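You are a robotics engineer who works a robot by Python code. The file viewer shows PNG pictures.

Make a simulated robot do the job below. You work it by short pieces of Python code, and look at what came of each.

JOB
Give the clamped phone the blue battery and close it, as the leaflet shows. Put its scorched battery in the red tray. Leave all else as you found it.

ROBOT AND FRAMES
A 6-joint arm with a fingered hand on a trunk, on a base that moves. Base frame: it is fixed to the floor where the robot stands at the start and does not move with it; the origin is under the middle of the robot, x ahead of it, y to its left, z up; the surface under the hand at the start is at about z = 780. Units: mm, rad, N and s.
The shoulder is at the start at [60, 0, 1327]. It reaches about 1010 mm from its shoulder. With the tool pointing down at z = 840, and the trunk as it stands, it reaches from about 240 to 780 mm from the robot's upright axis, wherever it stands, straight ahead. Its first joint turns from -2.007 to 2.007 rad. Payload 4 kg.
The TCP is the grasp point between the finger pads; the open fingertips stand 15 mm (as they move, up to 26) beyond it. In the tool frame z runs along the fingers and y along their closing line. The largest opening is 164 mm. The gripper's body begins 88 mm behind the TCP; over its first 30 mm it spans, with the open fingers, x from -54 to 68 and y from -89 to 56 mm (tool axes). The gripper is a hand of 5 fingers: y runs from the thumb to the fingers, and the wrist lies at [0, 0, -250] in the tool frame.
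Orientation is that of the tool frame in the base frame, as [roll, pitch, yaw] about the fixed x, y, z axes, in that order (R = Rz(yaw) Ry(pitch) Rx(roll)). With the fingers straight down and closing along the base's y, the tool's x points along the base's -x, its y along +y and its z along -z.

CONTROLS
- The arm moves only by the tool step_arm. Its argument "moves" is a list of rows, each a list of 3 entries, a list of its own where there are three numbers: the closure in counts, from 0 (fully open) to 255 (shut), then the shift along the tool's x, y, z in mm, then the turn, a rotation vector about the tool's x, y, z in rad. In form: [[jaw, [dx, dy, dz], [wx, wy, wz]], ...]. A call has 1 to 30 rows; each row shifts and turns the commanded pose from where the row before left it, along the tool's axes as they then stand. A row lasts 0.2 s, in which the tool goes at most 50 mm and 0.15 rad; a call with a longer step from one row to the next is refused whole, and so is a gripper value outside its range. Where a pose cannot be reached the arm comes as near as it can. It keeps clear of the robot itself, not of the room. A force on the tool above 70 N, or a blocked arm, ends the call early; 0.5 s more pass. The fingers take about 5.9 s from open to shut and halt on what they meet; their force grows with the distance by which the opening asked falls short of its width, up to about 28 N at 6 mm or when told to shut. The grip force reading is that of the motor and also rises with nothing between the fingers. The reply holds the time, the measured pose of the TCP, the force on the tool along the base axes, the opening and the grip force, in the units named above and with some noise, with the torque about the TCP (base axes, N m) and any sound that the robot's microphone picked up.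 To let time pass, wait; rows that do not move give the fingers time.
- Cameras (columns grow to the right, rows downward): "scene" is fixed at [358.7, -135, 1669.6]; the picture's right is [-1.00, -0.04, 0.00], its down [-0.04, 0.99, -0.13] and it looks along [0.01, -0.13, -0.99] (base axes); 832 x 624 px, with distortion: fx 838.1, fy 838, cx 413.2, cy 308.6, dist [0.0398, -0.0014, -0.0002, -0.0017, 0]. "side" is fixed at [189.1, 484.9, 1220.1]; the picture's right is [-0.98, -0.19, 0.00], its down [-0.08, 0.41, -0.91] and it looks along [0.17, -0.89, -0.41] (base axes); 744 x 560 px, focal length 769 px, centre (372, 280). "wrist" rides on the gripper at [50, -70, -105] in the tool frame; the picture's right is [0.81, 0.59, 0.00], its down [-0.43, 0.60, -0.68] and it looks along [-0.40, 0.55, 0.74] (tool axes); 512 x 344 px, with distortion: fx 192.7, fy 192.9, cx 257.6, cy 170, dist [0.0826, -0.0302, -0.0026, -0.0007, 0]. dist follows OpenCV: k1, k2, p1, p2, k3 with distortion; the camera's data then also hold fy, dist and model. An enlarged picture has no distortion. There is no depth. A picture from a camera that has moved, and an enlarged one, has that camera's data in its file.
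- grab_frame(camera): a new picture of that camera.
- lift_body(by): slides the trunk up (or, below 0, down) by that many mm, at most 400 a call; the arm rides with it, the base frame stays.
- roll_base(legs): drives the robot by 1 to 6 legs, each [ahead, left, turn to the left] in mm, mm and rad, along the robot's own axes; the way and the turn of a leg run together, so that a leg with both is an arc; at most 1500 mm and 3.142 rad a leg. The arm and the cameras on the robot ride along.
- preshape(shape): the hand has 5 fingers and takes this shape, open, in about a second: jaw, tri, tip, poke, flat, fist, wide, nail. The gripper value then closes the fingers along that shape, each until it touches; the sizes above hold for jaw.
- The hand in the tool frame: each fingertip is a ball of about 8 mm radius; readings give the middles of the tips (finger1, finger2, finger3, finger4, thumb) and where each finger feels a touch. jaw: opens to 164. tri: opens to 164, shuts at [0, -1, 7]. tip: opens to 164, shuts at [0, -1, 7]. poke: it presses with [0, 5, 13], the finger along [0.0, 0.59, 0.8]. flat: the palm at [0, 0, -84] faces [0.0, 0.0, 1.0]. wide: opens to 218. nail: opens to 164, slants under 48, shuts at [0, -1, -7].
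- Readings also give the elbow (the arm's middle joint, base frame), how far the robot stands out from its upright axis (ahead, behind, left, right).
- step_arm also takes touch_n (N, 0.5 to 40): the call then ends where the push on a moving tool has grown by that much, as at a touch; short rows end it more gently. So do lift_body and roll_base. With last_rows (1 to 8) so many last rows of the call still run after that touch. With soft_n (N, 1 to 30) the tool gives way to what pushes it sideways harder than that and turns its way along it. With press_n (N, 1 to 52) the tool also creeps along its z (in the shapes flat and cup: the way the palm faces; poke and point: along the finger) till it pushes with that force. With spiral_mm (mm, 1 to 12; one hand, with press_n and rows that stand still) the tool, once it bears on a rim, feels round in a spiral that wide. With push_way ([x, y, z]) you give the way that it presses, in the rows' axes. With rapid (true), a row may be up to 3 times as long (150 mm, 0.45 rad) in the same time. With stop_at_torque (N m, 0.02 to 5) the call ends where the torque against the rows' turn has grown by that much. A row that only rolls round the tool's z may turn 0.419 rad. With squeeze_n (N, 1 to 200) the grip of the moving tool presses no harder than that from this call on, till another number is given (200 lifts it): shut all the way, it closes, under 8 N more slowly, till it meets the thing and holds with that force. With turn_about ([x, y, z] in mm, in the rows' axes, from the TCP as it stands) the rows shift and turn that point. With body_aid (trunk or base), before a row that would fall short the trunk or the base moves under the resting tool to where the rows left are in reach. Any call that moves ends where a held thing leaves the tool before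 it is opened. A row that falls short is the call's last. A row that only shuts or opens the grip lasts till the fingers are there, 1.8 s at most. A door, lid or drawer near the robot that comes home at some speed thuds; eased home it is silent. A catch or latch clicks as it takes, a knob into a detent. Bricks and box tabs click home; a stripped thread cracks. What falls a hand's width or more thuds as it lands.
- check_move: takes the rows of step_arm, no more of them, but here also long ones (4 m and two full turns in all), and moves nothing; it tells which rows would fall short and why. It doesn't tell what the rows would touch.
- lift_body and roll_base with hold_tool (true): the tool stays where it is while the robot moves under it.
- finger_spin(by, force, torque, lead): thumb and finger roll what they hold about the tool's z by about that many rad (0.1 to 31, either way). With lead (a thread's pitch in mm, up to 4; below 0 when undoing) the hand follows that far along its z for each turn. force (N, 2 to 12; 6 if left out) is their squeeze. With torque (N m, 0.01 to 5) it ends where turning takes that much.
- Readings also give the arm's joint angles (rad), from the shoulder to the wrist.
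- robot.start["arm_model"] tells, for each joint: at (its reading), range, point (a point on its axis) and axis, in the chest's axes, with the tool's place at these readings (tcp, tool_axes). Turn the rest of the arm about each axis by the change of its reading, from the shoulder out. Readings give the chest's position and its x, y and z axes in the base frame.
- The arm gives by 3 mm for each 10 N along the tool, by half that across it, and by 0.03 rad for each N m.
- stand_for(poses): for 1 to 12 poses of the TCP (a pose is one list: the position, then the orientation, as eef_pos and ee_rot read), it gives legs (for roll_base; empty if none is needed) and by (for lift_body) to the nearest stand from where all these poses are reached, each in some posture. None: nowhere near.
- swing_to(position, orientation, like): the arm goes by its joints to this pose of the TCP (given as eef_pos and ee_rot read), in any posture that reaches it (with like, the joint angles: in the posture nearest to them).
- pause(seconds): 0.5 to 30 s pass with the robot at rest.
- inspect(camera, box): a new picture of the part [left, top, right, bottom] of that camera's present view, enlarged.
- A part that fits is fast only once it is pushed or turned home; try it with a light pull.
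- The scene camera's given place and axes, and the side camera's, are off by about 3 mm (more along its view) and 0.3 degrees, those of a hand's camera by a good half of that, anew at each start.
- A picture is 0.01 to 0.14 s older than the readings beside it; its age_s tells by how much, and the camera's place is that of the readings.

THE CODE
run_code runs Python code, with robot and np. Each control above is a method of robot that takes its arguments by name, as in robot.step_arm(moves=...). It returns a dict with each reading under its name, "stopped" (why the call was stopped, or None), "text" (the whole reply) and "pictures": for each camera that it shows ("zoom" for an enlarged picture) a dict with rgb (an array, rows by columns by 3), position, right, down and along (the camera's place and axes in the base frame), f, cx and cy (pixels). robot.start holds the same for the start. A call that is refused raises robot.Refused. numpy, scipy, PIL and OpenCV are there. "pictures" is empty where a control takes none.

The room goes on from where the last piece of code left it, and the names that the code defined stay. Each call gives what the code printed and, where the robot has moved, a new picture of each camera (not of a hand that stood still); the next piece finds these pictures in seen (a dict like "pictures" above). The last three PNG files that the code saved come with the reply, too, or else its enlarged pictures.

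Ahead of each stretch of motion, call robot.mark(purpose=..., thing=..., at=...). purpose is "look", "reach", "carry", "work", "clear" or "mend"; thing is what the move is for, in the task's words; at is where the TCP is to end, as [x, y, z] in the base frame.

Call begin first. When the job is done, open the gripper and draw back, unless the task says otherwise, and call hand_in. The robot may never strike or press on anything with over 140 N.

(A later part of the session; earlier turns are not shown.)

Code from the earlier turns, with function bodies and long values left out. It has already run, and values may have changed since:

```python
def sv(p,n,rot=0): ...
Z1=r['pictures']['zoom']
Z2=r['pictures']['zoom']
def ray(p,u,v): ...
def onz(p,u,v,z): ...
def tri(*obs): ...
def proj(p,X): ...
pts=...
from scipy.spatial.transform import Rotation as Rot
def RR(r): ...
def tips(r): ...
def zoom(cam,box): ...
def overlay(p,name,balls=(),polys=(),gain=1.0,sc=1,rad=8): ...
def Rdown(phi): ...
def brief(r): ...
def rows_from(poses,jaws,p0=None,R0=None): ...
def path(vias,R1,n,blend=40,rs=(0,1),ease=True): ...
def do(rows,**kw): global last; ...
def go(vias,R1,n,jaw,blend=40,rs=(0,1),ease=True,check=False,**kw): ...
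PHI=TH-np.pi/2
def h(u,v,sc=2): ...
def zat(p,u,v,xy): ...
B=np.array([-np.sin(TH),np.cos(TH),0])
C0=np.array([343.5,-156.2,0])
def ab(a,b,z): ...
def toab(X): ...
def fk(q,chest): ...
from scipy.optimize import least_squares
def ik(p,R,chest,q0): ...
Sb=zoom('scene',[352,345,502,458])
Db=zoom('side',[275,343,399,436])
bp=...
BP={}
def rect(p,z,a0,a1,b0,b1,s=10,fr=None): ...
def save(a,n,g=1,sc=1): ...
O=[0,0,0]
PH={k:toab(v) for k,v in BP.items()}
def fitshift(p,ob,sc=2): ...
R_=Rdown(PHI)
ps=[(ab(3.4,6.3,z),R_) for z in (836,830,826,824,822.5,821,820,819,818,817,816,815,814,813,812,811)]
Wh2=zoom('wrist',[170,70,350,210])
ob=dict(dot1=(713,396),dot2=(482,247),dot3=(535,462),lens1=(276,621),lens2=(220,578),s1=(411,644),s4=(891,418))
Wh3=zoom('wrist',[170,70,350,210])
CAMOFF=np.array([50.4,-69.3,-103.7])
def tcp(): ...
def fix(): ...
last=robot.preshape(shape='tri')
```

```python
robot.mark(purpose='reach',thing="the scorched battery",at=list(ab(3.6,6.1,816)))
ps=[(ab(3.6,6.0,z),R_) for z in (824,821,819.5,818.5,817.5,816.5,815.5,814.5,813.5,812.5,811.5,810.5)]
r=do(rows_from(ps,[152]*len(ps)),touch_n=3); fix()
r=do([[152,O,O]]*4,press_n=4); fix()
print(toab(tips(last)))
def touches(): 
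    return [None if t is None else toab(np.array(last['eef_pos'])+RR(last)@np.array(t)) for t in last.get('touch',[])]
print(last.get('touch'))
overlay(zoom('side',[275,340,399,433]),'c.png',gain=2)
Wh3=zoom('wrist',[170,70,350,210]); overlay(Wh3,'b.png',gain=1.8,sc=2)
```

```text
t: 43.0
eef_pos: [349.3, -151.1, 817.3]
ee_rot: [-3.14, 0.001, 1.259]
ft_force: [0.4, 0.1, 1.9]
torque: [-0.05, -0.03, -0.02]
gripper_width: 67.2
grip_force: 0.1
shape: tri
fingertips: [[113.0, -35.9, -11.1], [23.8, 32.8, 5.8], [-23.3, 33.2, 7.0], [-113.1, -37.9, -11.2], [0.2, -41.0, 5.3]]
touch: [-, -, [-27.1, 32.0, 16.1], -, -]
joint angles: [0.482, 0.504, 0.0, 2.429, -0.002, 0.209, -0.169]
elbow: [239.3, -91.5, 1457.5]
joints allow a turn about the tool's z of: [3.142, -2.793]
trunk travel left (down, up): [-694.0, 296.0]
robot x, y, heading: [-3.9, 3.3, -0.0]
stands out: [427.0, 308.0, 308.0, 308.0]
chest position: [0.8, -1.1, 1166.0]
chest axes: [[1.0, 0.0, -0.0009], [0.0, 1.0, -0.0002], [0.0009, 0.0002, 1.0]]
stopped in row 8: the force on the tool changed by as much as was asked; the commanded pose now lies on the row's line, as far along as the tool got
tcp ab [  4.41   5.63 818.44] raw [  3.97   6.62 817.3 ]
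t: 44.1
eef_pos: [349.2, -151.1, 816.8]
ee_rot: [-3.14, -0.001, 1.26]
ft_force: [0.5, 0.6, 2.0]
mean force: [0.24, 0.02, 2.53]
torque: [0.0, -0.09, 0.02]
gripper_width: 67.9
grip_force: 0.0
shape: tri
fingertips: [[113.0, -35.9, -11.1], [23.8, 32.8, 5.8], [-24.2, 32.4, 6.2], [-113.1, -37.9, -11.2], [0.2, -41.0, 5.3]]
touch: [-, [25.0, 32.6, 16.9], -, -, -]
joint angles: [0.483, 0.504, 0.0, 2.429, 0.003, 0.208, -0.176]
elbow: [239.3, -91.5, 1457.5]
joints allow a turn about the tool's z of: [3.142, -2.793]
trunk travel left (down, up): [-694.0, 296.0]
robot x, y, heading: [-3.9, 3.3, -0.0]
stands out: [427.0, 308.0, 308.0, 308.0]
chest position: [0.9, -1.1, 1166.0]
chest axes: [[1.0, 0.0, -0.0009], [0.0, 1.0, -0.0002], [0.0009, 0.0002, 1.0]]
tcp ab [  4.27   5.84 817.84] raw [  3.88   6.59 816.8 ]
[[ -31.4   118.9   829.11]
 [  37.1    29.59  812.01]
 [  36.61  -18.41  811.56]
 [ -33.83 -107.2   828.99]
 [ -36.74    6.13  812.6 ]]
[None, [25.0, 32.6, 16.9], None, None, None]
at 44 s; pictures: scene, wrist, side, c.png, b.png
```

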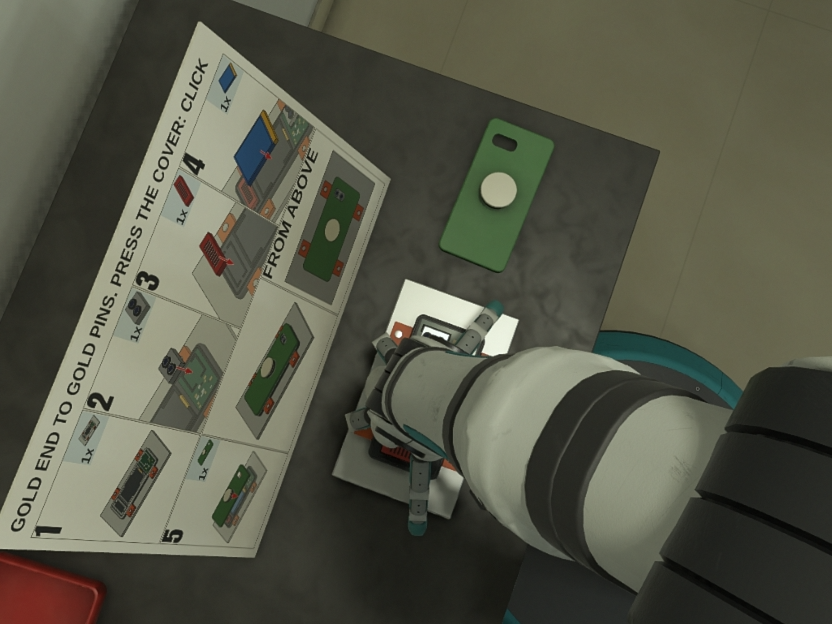

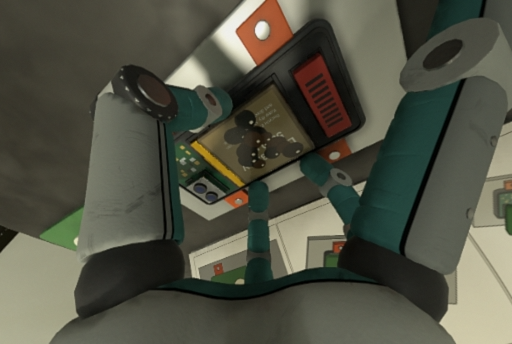

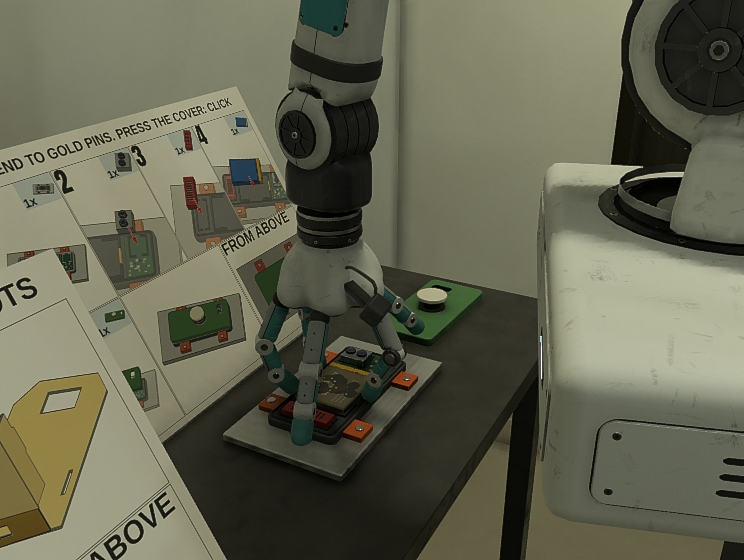

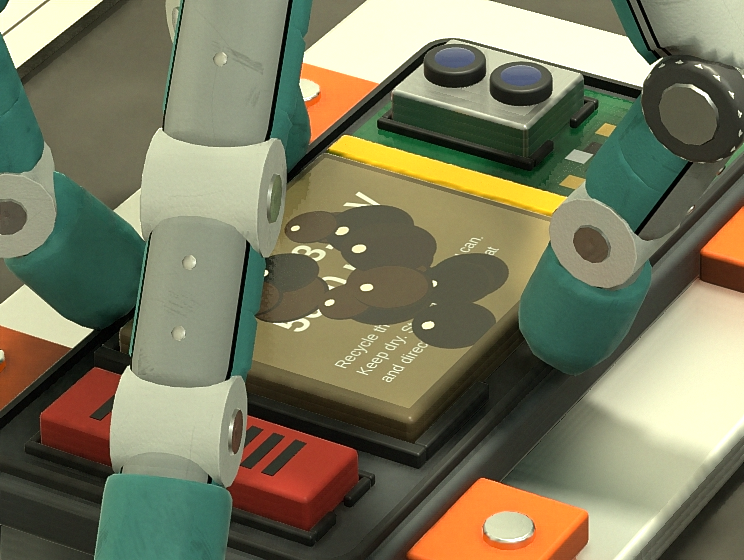

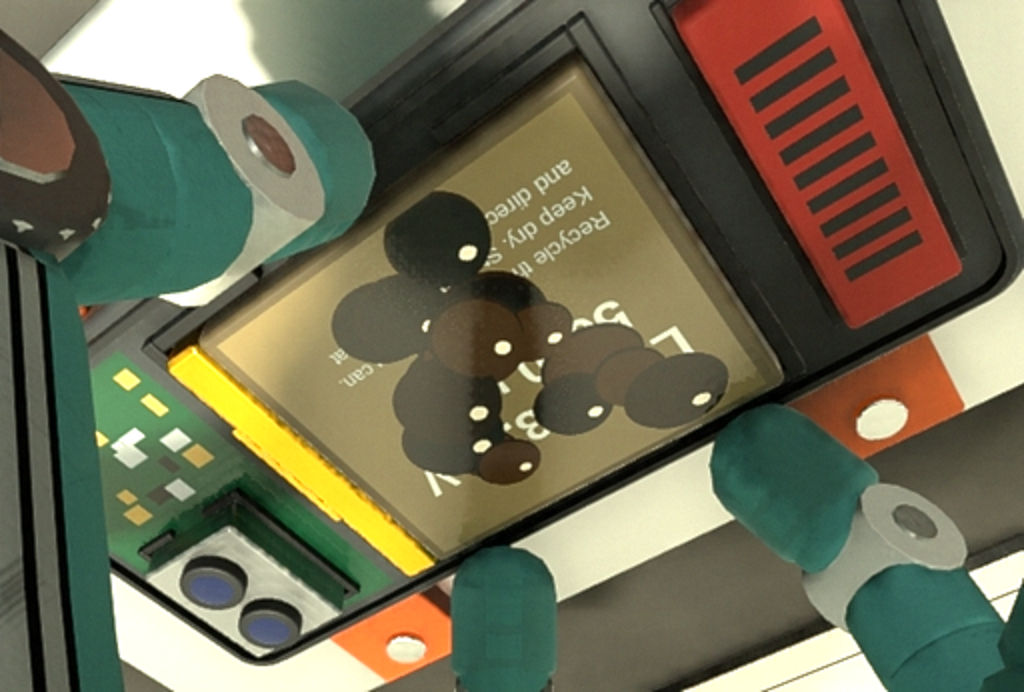

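```python
r=do([[176,O,O]]*3,squeeze_n=7); fix()
print(toab(tips(last))); print(touches())
overlay(zoom('side',[275,340,399,433]),'c.png',gain=2)
Wh4=zoom('wrist',[170,70,350,210]); overlay(Wh4,'b.png',gain=1.8,sc=2)
```

```text
t: 45.8
eef_pos: [350.2, -151.3, 817.0]
ee_rot: [3.141, 0.002, 1.261]
ft_force: [2.7, -1.0, 3.6]
mean force: [1.38, -0.71, 4.02]
torque: [-0.08, -0.01, -0.01]
gripper_width: 60.1
grip_force: 6.9
shape: tri
fingertips: [[96.4, -31.7, 2.1], [20.4, 29.3, 6.5], [-22.2, 29.9, 5.7], [-99.6, -31.9, 0.1], [-0.5, -33.9, 5.1]]
touch: [-, [23.6, 27.2, 14.6], [-23.4, 28.4, 14.9], -, [-0.1, -32.6, 10.9]]
joint angles: [0.483, 0.506, 0.0, 2.428, -0.003, 0.206, -0.168]
elbow: [241.5, -94.0, 1455.8]
joints allow a turn about the tool's z of: [3.142, -2.793]
trunk travel left (down, up): [-694.0, 296.0]
robot x, y, heading: [-3.9, 3.3, -0.0]
stands out: [426.0, 308.0, 308.0, 308.0]
chest position: [1.0, -1.2, 1166.0]
chest axes: [[1.0, 0.0, -0.001], [0.0, 1.0, -0.0001], [0.001, 0.0001, 1.0]]
tcp ab [  4.27   6.14 817.44] raw [  4.89   6.71 817.  ]
[[-27.35 102.57 815.13]
 [ 33.59  26.51 810.92]
 [ 34.15 -16.09 811.8 ]
 [-27.72 -93.43 817.52]
 [-29.63   5.66 812.32]]
[None, array([ 31.49,  29.69, 802.81]), array([ 32.65, -17.31, 802.61]), None, array([-28.33,   6.05, 806.52])]
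at 46 s; pictures: scene, wrist, side, c.png, b.png
```

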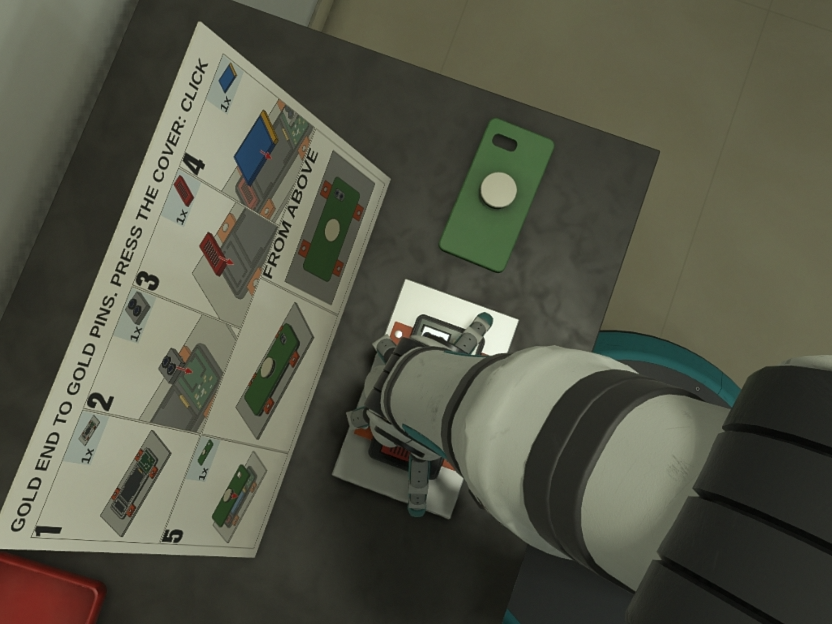

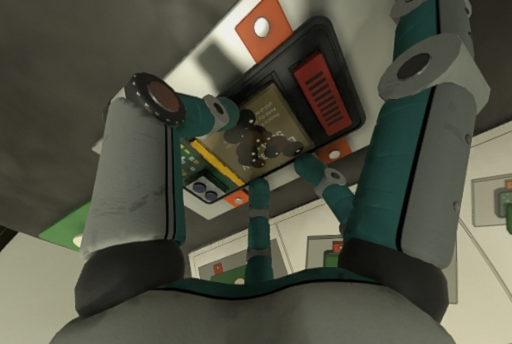

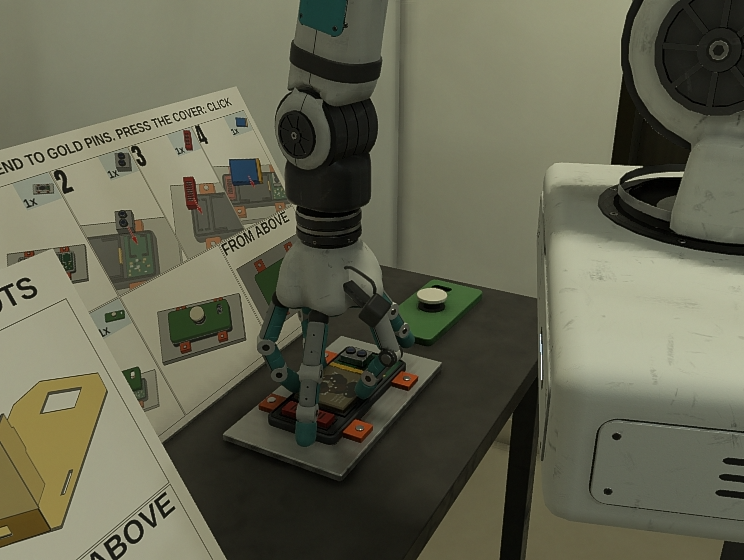

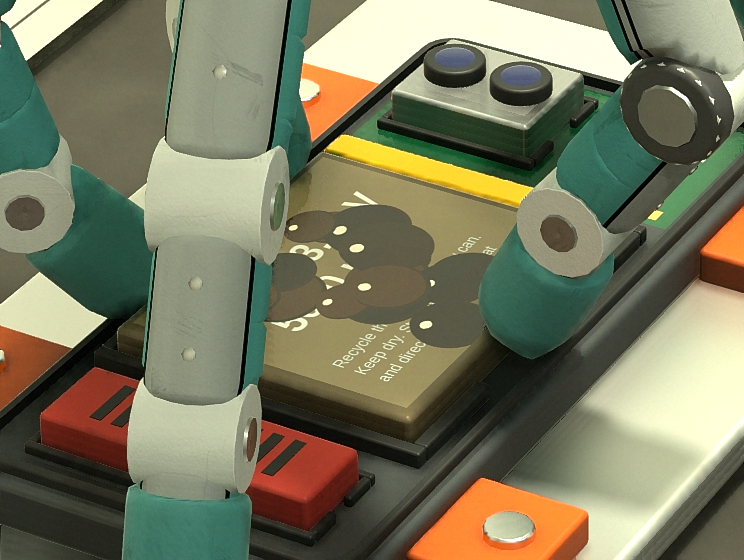

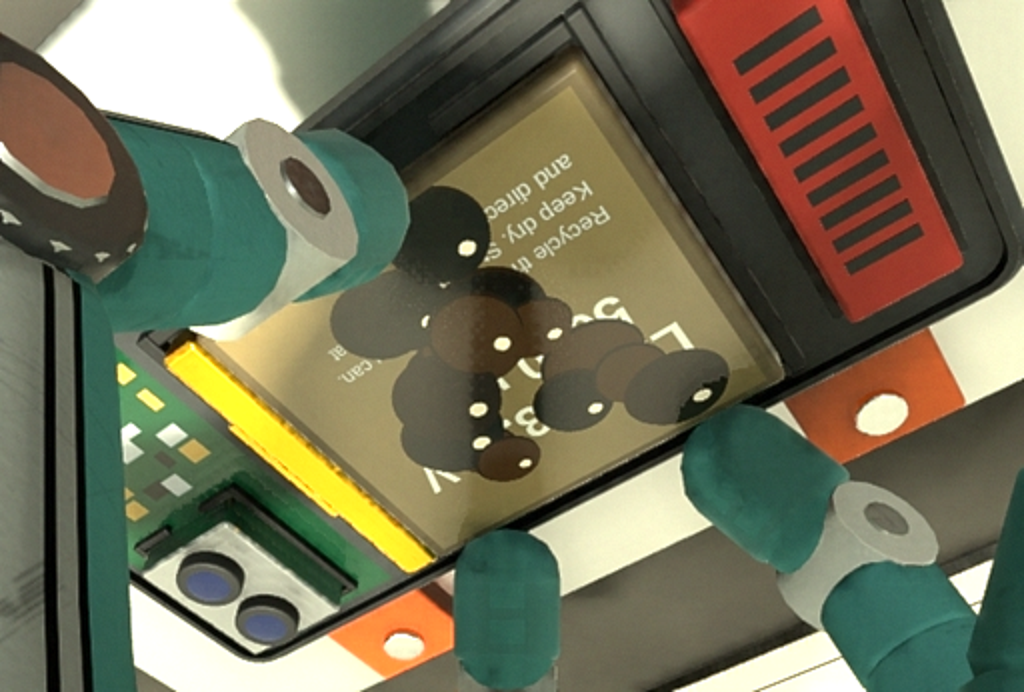

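```python
Dg=zoom('side',[275,340,399,433])
save(Dg['rgb'][220:400,0:240],'a.png',3,4)
save(Dg['rgb'][240:420,430:670],'b.png',3,4)
w=zoom('wrist',[235,145,321,203]); save(w['rgb'],'c.png',3,2)
```

```text
at 46 s; pictures: a.png, b.png, c.png
```

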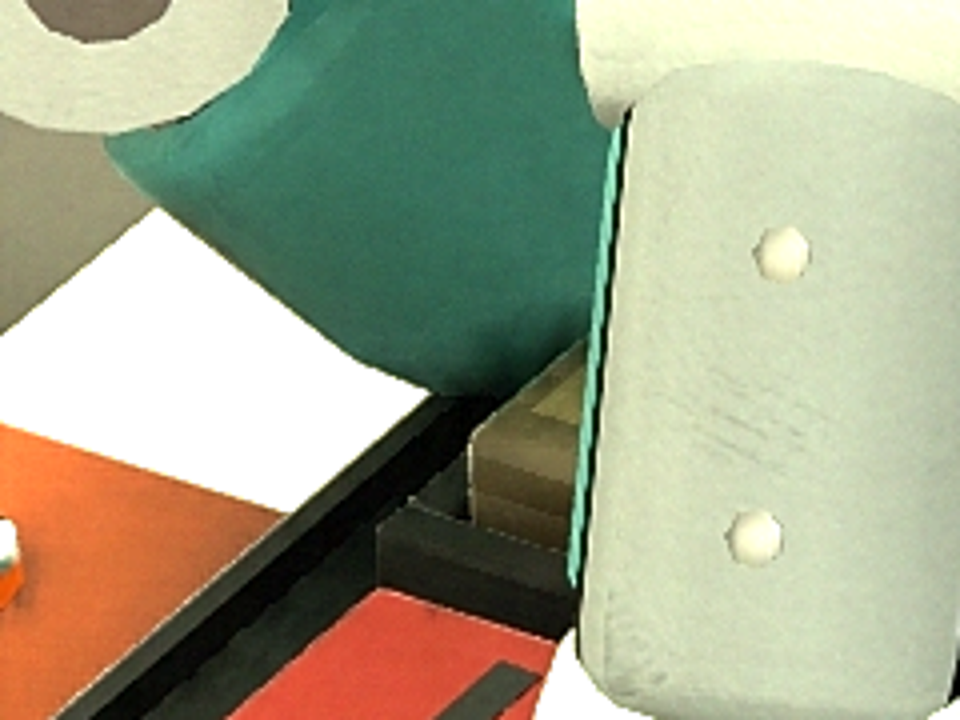

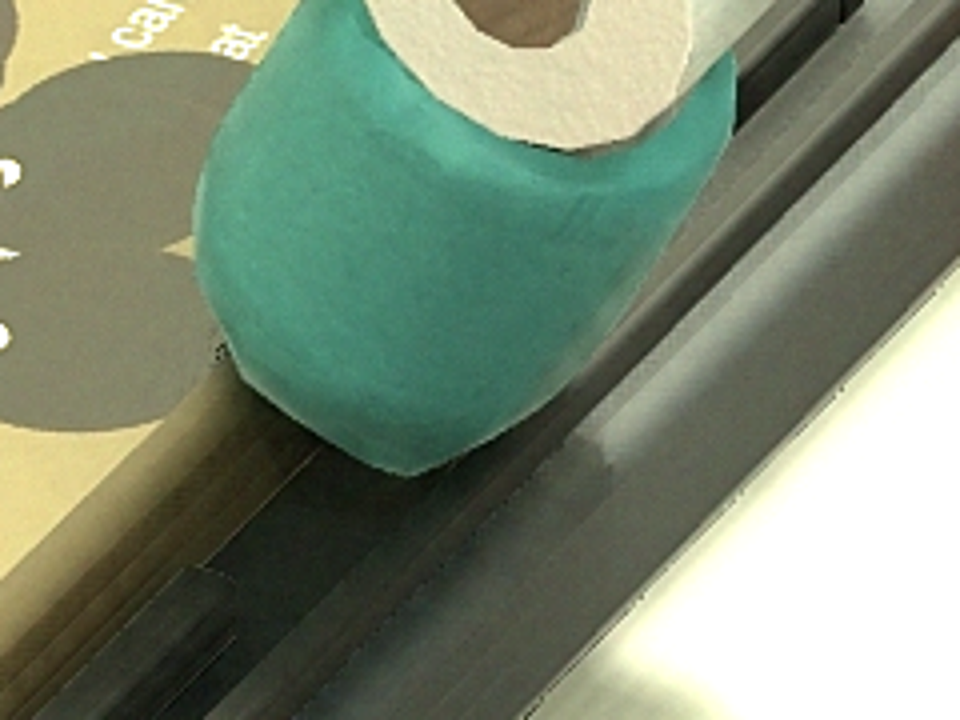

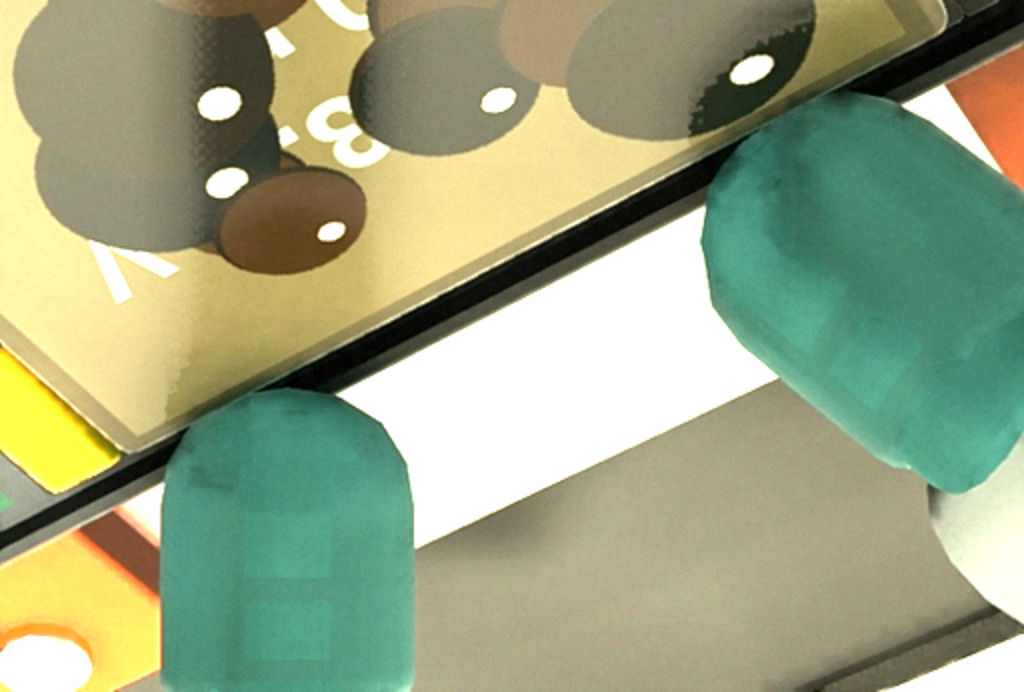

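```python
robot.mark(purpose='carry',thing="the scorched battery",at=list(ab(4,6.1,850)))
r=do([[180,[0,0,-0.9],O]]*4+[[180,O,O]]*3,squeeze_n=7); fix()
print(toab(tips(last))); print(touches())
overlay(zoom('side',[275,340,399,433]),'c.png',gain=2.4)
Wh4=zoom('wrist',[170,70,350,210]); overlay(Wh4,'b.png',gain=1.8,sc=2)
```

```text
t: 47.9
eef_pos: [350.9, -152.5, 821.7]
ee_rot: [-3.141, 0.0, 1.261]
ft_force: [2.6, -1.0, -0.4]
mean force: [2.71, -0.92, -0.25]
torque: [0.01, -0.03, 0.01]
gripper_width: 55.1
grip_force: 7.4
shape: tri
fingertips: [[89.0, -29.2, 5.2], [18.2, 26.9, 4.5], [-19.5, 27.0, 4.3], [-96.7, -30.9, 3.0], [-0.3, -30.0, 3.7]]
touch: [-, [20.7, 23.5, 13.9], [-20.4, 22.8, 14.4], -, -]
joint angles: [0.483, 0.494, 0.0, 2.428, 0.0, 0.22, -0.175]
elbow: [239.3, -94.9, 1457.2]
joints allow a turn about the tool's z of: [3.142, -2.793]
trunk travel left (down, up): [-694.0, 296.0]
robot x, y, heading: [-3.9, 3.3, -0.0]
stands out: [425.0, 308.0, 308.0, 308.0]
chest position: [1.2, -1.2, 1166.0]
chest axes: [[1.0, 0.0, -0.0012], [0.0, 1.0, -0.0001], [0.0012, 0.0001, 1.0]]
stopped in row 7: the held thing left the tool; the commanded pose is now the measured one
tcp ab [  7.17   5.74 821.56] raw [  5.92   5.77 821.7 ]
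[[-21.95  94.77 816.38]
 [ 34.08  23.92 817.04]
 [ 34.15 -13.78 817.24]
 [-23.82 -90.93 818.58]
 [-22.83   5.47 817.88]]
[None, array([ 30.68,  26.42, 807.65]), array([ 29.94, -14.68, 807.15]), None, None]
at 49 s; pictures: scene, wrist, side, c.png, b.png
```

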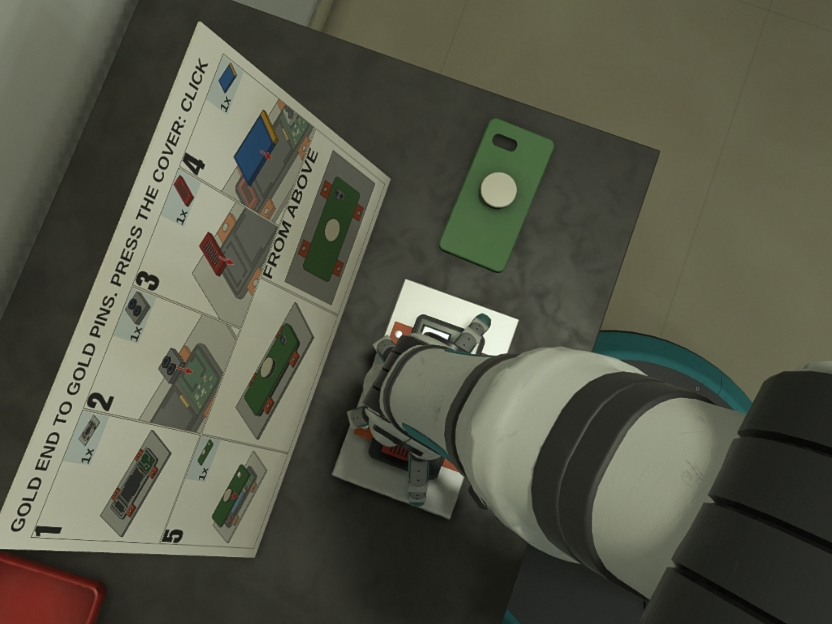

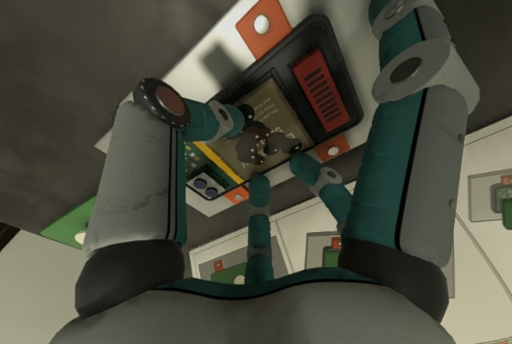

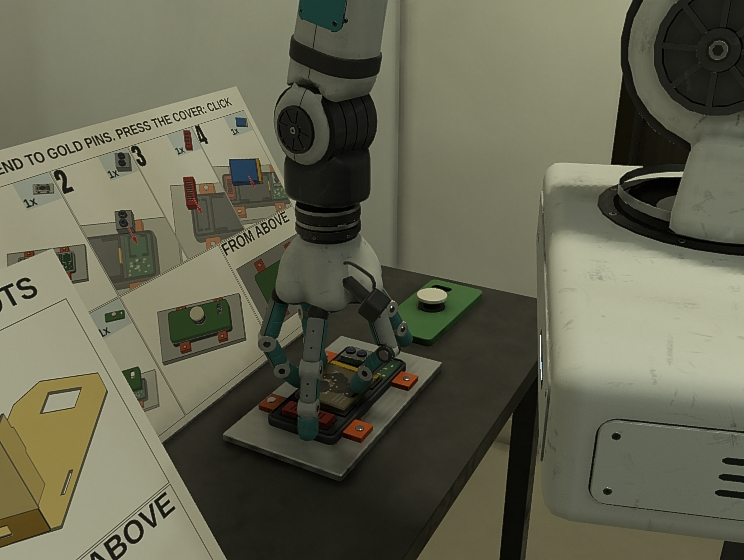

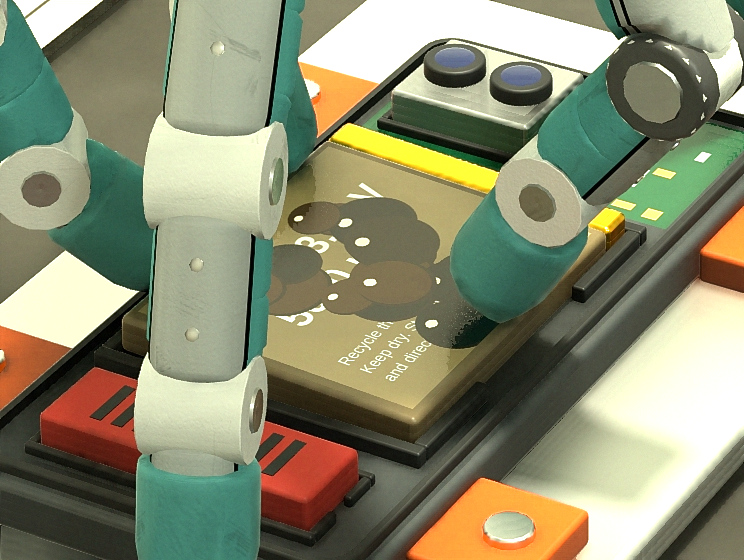

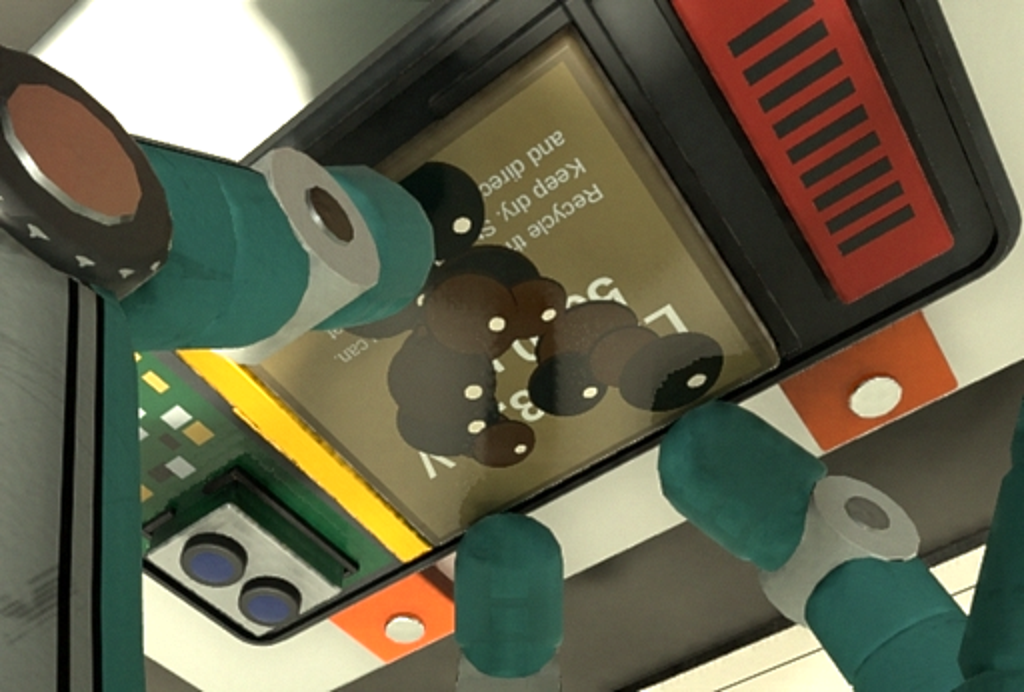

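```python
# register the fixed cameras on the phone frame by a shift
def regshift(obs):
    def f(x):
        out=[]
        for p,uv,X in obs:
            q=dict(p); q['position']=p['position']+x; out.append((proj(q,X)-uv)/p['f']*800)
        return np.r_[np.concatenate(out),0.02*x]
    s=least_squares(f,np.zeros(3)); print(s.x,np.sqrt(np.mean(s.fun**2))); return s.x
dS=regshift([(Sb,bp[k][0],BP[k]) for k in BP]+[(Z1,pts[k][0],ab(*PH[k])) for k in ('s1','s2','s3','s4')])
dD=regshift([(Db,bp[k][1],BP[k]) for k in BP]+[(Z2,pts[k][1],ab(*PH[k])) for k in ('s1','s2','s3','s4')])
def sh(p,d): q=dict(p); q['position']=p['position']+d; return q
def onb(p,u,v,b):
    o,d=ray(p,u,v); t=(b-(o-C0)@B)/(d@B); return toab(o+d*t)
Dr=sh(Dg,dD)
for nm,uv in dict(low_before=(572,375),low_after=(532,359),low_now=(502,323),face_after=(491,335),pin_before=(591,243),pin_after=(558,232),pin_now=(536,202)).items():
    print(nm,[onb(Dr,*uv,b) for b in ((3,6,9) if 'pin' not in nm else (15,17))])
Dn=zoom('side',[275,340,399,433])
T=tips(last)
overlay(sh(Dn,dD),'c.png',T,gain=2.4,sc=2)
w=zoom('wrist',[175,85,261,143]); overlay(w,'b.png',T,gain=2.4,sc=2)
```

```text
[-1.59 -0.46 -1.18] 0.10648135597665773
[0.9  3.14 1.78] 0.15408614795223588
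low_before [array([-35.33,   3.  , 797.11]), array([-36.96,   6.  , 799.37]), array([-38.59,   9.  , 801.63])]
low_after [array([-27.81,   3.  , 797.88]), array([-29.48,   6.  , 800.13]), array([-31.15,   9.  , 802.39])]
low_now [array([-22.16,   3.  , 803.15]), array([-23.86,   6.  , 805.38]), array([-25.56,   9.  , 807.61])]
face_after [array([-20.04,   3.  , 800.16]), array([-21.76,   6.  , 802.4 ]), array([-23.47,   9.  , 804.64])]
pin_before [array([-45.31,  15.  , 832.02]), array([-46.39,  17.  , 833.43])]
pin_after [array([-39.35,  15.  , 832.3 ]), array([-40.45,  17.  , 833.71])]
pin_now [array([-35.37,  15.  , 836.7 ]), array([-36.48,  17.  , 838.09])]
at 52 s; pictures: c.png, b.png
```

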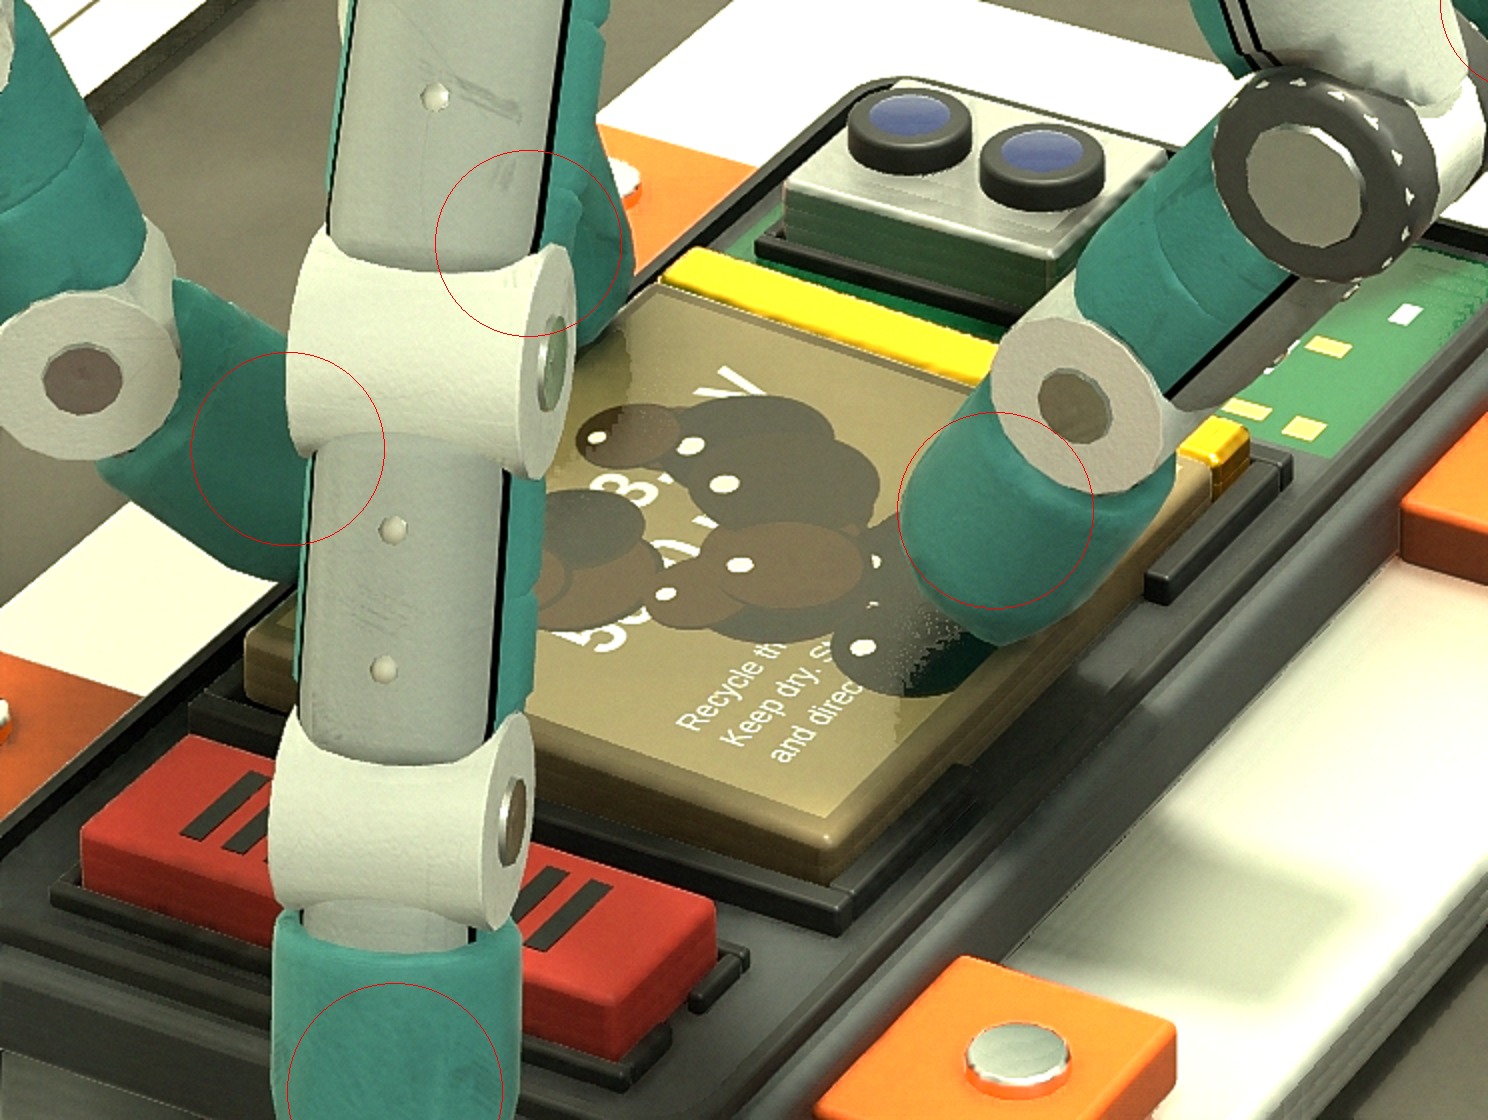

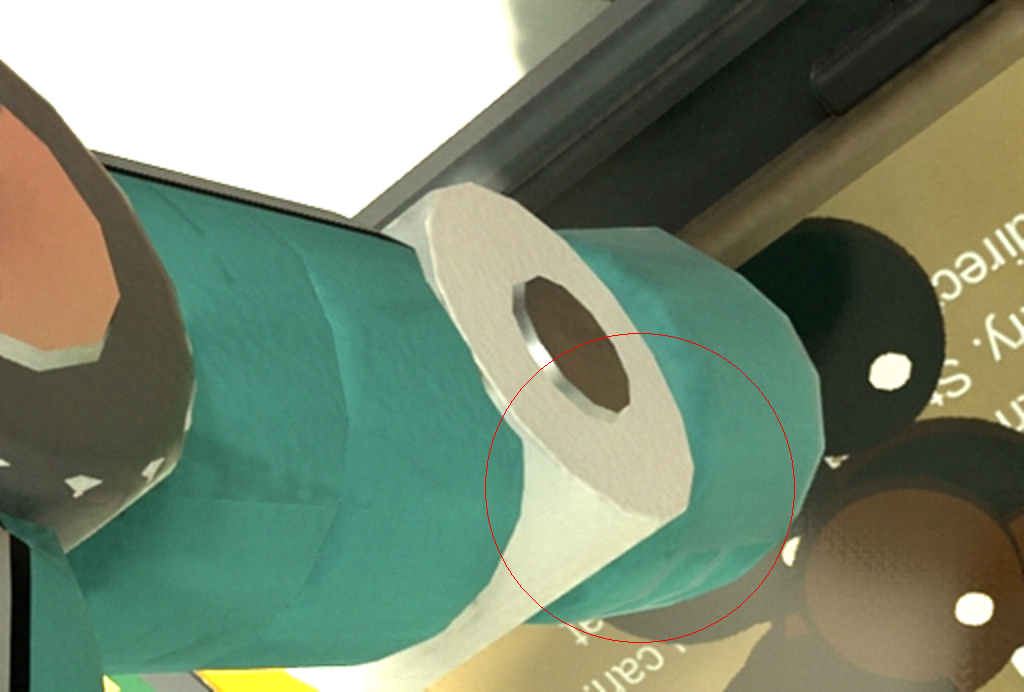

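```python
robot.mark(purpose='mend',thing="the scorched battery",at=list(ab(4.0,6.1,819.7)))
r=do([[163,[0,-1,0.3],O],[163,O,O],[163,O,O]]); fix()
print(toab(tips(last))); print(touches())
Dn=zoom('side',[275,340,399,433]); overlay(sh(Dn,dD),'c.png',tips(last),gain=2.4)
Wh4=zoom('wrist',[170,70,350,210]); overlay(Wh4,'b.png',gain=1.8,sc=2)
```

```text
t: 53.3
eef_pos: [350.0, -151.2, 820.3]
ee_rot: [-3.139, 0.0, 1.261]
ft_force: [-0.8, -0.5, 0.1]
mean force: [0.65, -0.3, 0.19]
torque: [0.03, -0.01, 0.0]
gripper_width: 59.4
grip_force: 0.2
shape: tri
fingertips: [[110.2, -35.9, -7.1], [22.4, 30.2, 6.2], [-22.3, 31.0, 6.3], [-112.0, -36.3, -10.3], [0.3, -38.0, 7.5]]
joint angles: [0.483, 0.496, 0.0, 2.431, 0.0, 0.218, -0.173]
elbow: [238.4, -94.8, 1455.6]
joints allow a turn about the tool's z of: [3.142, -2.793]
trunk travel left (down, up): [-694.0, 296.0]
robot x, y, heading: [-3.9, 3.3, -0.0]
stands out: [425.0, 308.0, 308.0, 308.0]
chest position: [0.9, -1.1, 1166.0]
chest axes: [[1.0, 0.0, -0.001], [0.0, 1.0, -0.0002], [0.001, 0.0002, 1.0]]
tcp ab [  5.04   6.5  821.42] raw [  4.67   6.74 820.3 ]
[[ -30.74  116.73  828.61]
 [  35.25   28.87  815.14]
 [  36.01  -15.83  815.04]
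 [ -31.33 -105.47  831.81]
 [ -32.98    6.83  814.02]]
[]
at 53 s; pictures: scene, wrist, side, c.png, b.png
```

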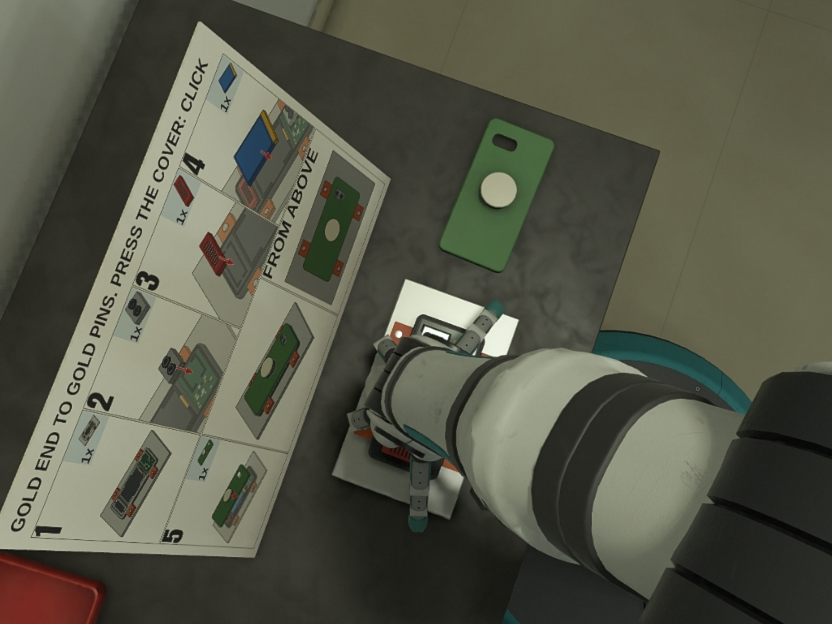

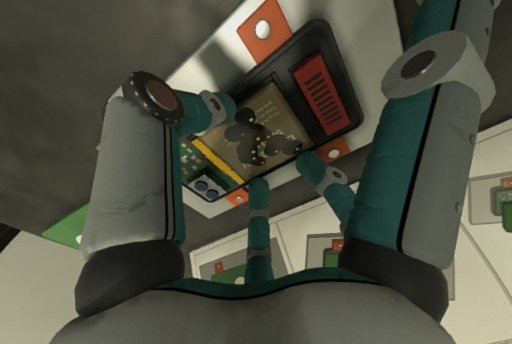

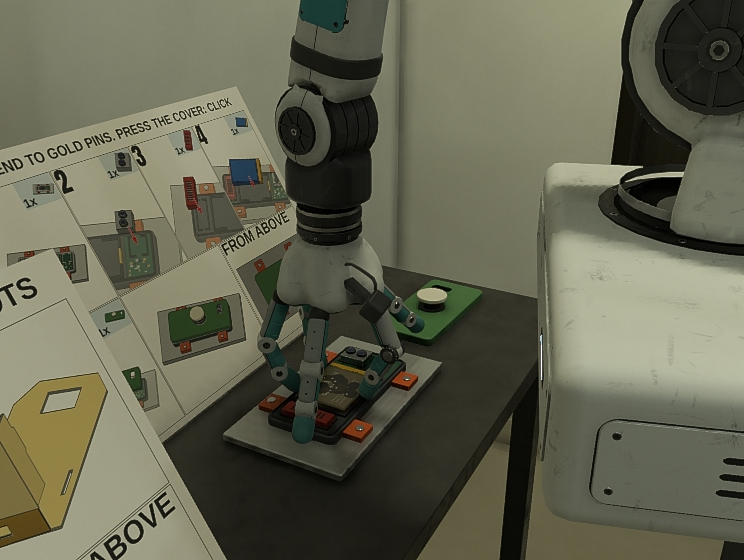

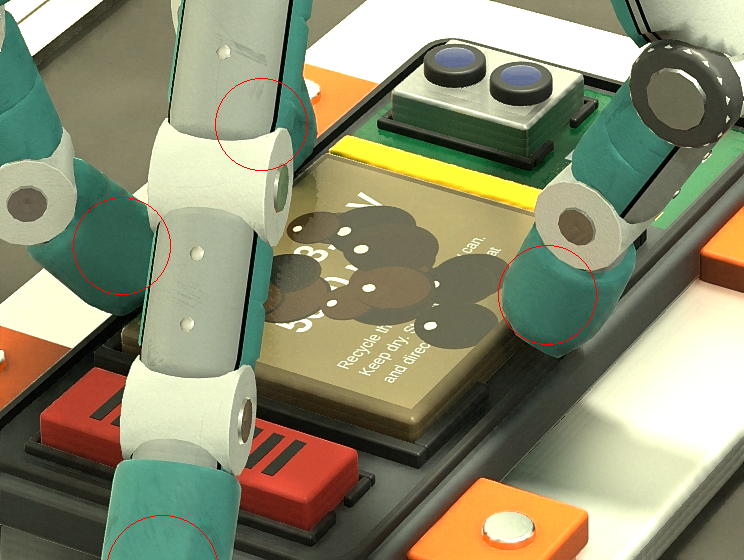

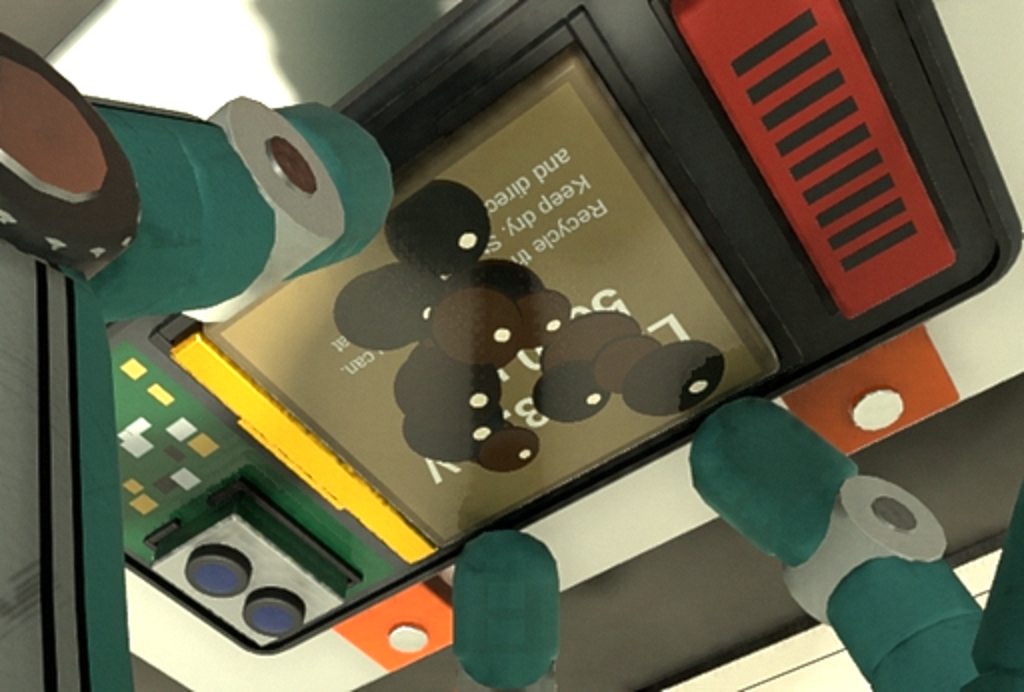

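```python
robot.mark(purpose='reach',thing="the scorched battery",at=list(ab(3.8,6.1,819.7)))
RT=R_@Rot.from_rotvec([-0.033,0,0]).as_matrix()
r=go([ab(3.7,6.3,819.8)],RT,3,163); fix()
Dn=zoom('side',[275,340,399,433]); overlay(sh(Dn,dD),'a.png',gain=2.4)
r=do([[186,O,O]]*3,squeeze_n=4); fix()
print(toab(tips(last))); print(touches())
Dn=zoom('side',[275,340,399,433]); overlay(sh(Dn,dD),'c.png',gain=2.4)
Wh4=zoom('wrist',[170,70,350,210]); overlay(Wh4,'b.png',gain=1.8,sc=2)
```

```text
t: 54.3
eef_pos: [347.7, -151.6, 820.6]
ee_rot: [3.108, 0.001, 1.26]
ft_force: [0.1, -1.3, -1.0]
torque: [0.01, -0.03, -0.01]
gripper_width: 60.1
grip_force: 0.0
shape: tri
fingertips: [[113.6, -36.0, -11.1], [22.0, 31.6, 6.1], [-22.5, 29.7, 5.4], [-112.0, -36.3, -10.3], [0.3, -38.0, 7.5]]
joint angles: [0.489, 0.489, 0.0, 2.457, 0.028, 0.162, -0.204]
elbow: [239.2, -97.3, 1458.8]
joints allow a turn about the tool's z of: [3.316, -2.793]
trunk travel left (down, up): [-694.0, 296.0]
robot x, y, heading: [-3.9, 3.3, -0.0]
stands out: [423.0, 308.0, 308.0, 308.0]
chest position: [0.9, -1.1, 1166.0]
chest axes: [[1.0, 0.0, -0.0009], [0.0, 1.0, -0.0002], [0.0009, 0.0002, 1.0]]
tcp ab [  3.52   6.45 819.84] raw [  2.6    5.66 820.6 ]
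t: 55.8
eef_pos: [347.7, -151.6, 820.7]
ee_rot: [3.109, 0.002, 1.261]
ft_force: [1.4, 0.1, 1.8]
mean force: [0.55, -0.11, 1.14]
torque: [0.06, 0.01, 0.01]
gripper_width: 53.8
grip_force: 4.3
shape: tri
fingertips: [[99.8, -32.2, -1.3], [19.3, 29.0, 5.6], [-20.1, 28.8, 6.3], [-100.6, -31.8, -0.7], [-0.9, -33.4, 5.9]]
touch: [-, [22.5, 25.1, 14.2], [-23.5, 25.3, 14.9], -, [-0.4, -31.0, 12.5]]
joint angles: [0.489, 0.489, 0.0, 2.457, 0.03, 0.164, -0.206]
elbow: [239.2, -97.3, 1458.8]
joints allow a turn about the tool's z of: [3.316, -2.793]
trunk travel left (down, up): [-694.0, 296.0]
robot x, y, heading: [-3.9, 3.3, -0.0]
stands out: [422.0, 308.0, 308.0, 308.0]
chest position: [0.9, -1.1, 1166.0]
chest axes: [[1.0, 0.0, -0.0009], [0.0, 1.0, -0.0001], [0.0009, 0.0001, 1.0]]
tcp ab [  3.6    6.35 820.11] raw [  2.6    5.66 820.7 ]
[[-28.54 106.18 820.16]
 [ 32.78  25.62 815.42]
 [ 32.57 -13.78 814.8 ]
 [-28.3  -94.22 819.98]
 [-29.6    5.47 813.13]]
[None, array([ 29.16,  28.81, 806.69]), array([ 29.35, -17.2 , 806.09]), None, array([-26.98,   5.95, 806.61])]
at 56 s; pictures: scene, wrist, side, a.png, c.png, b.png
```

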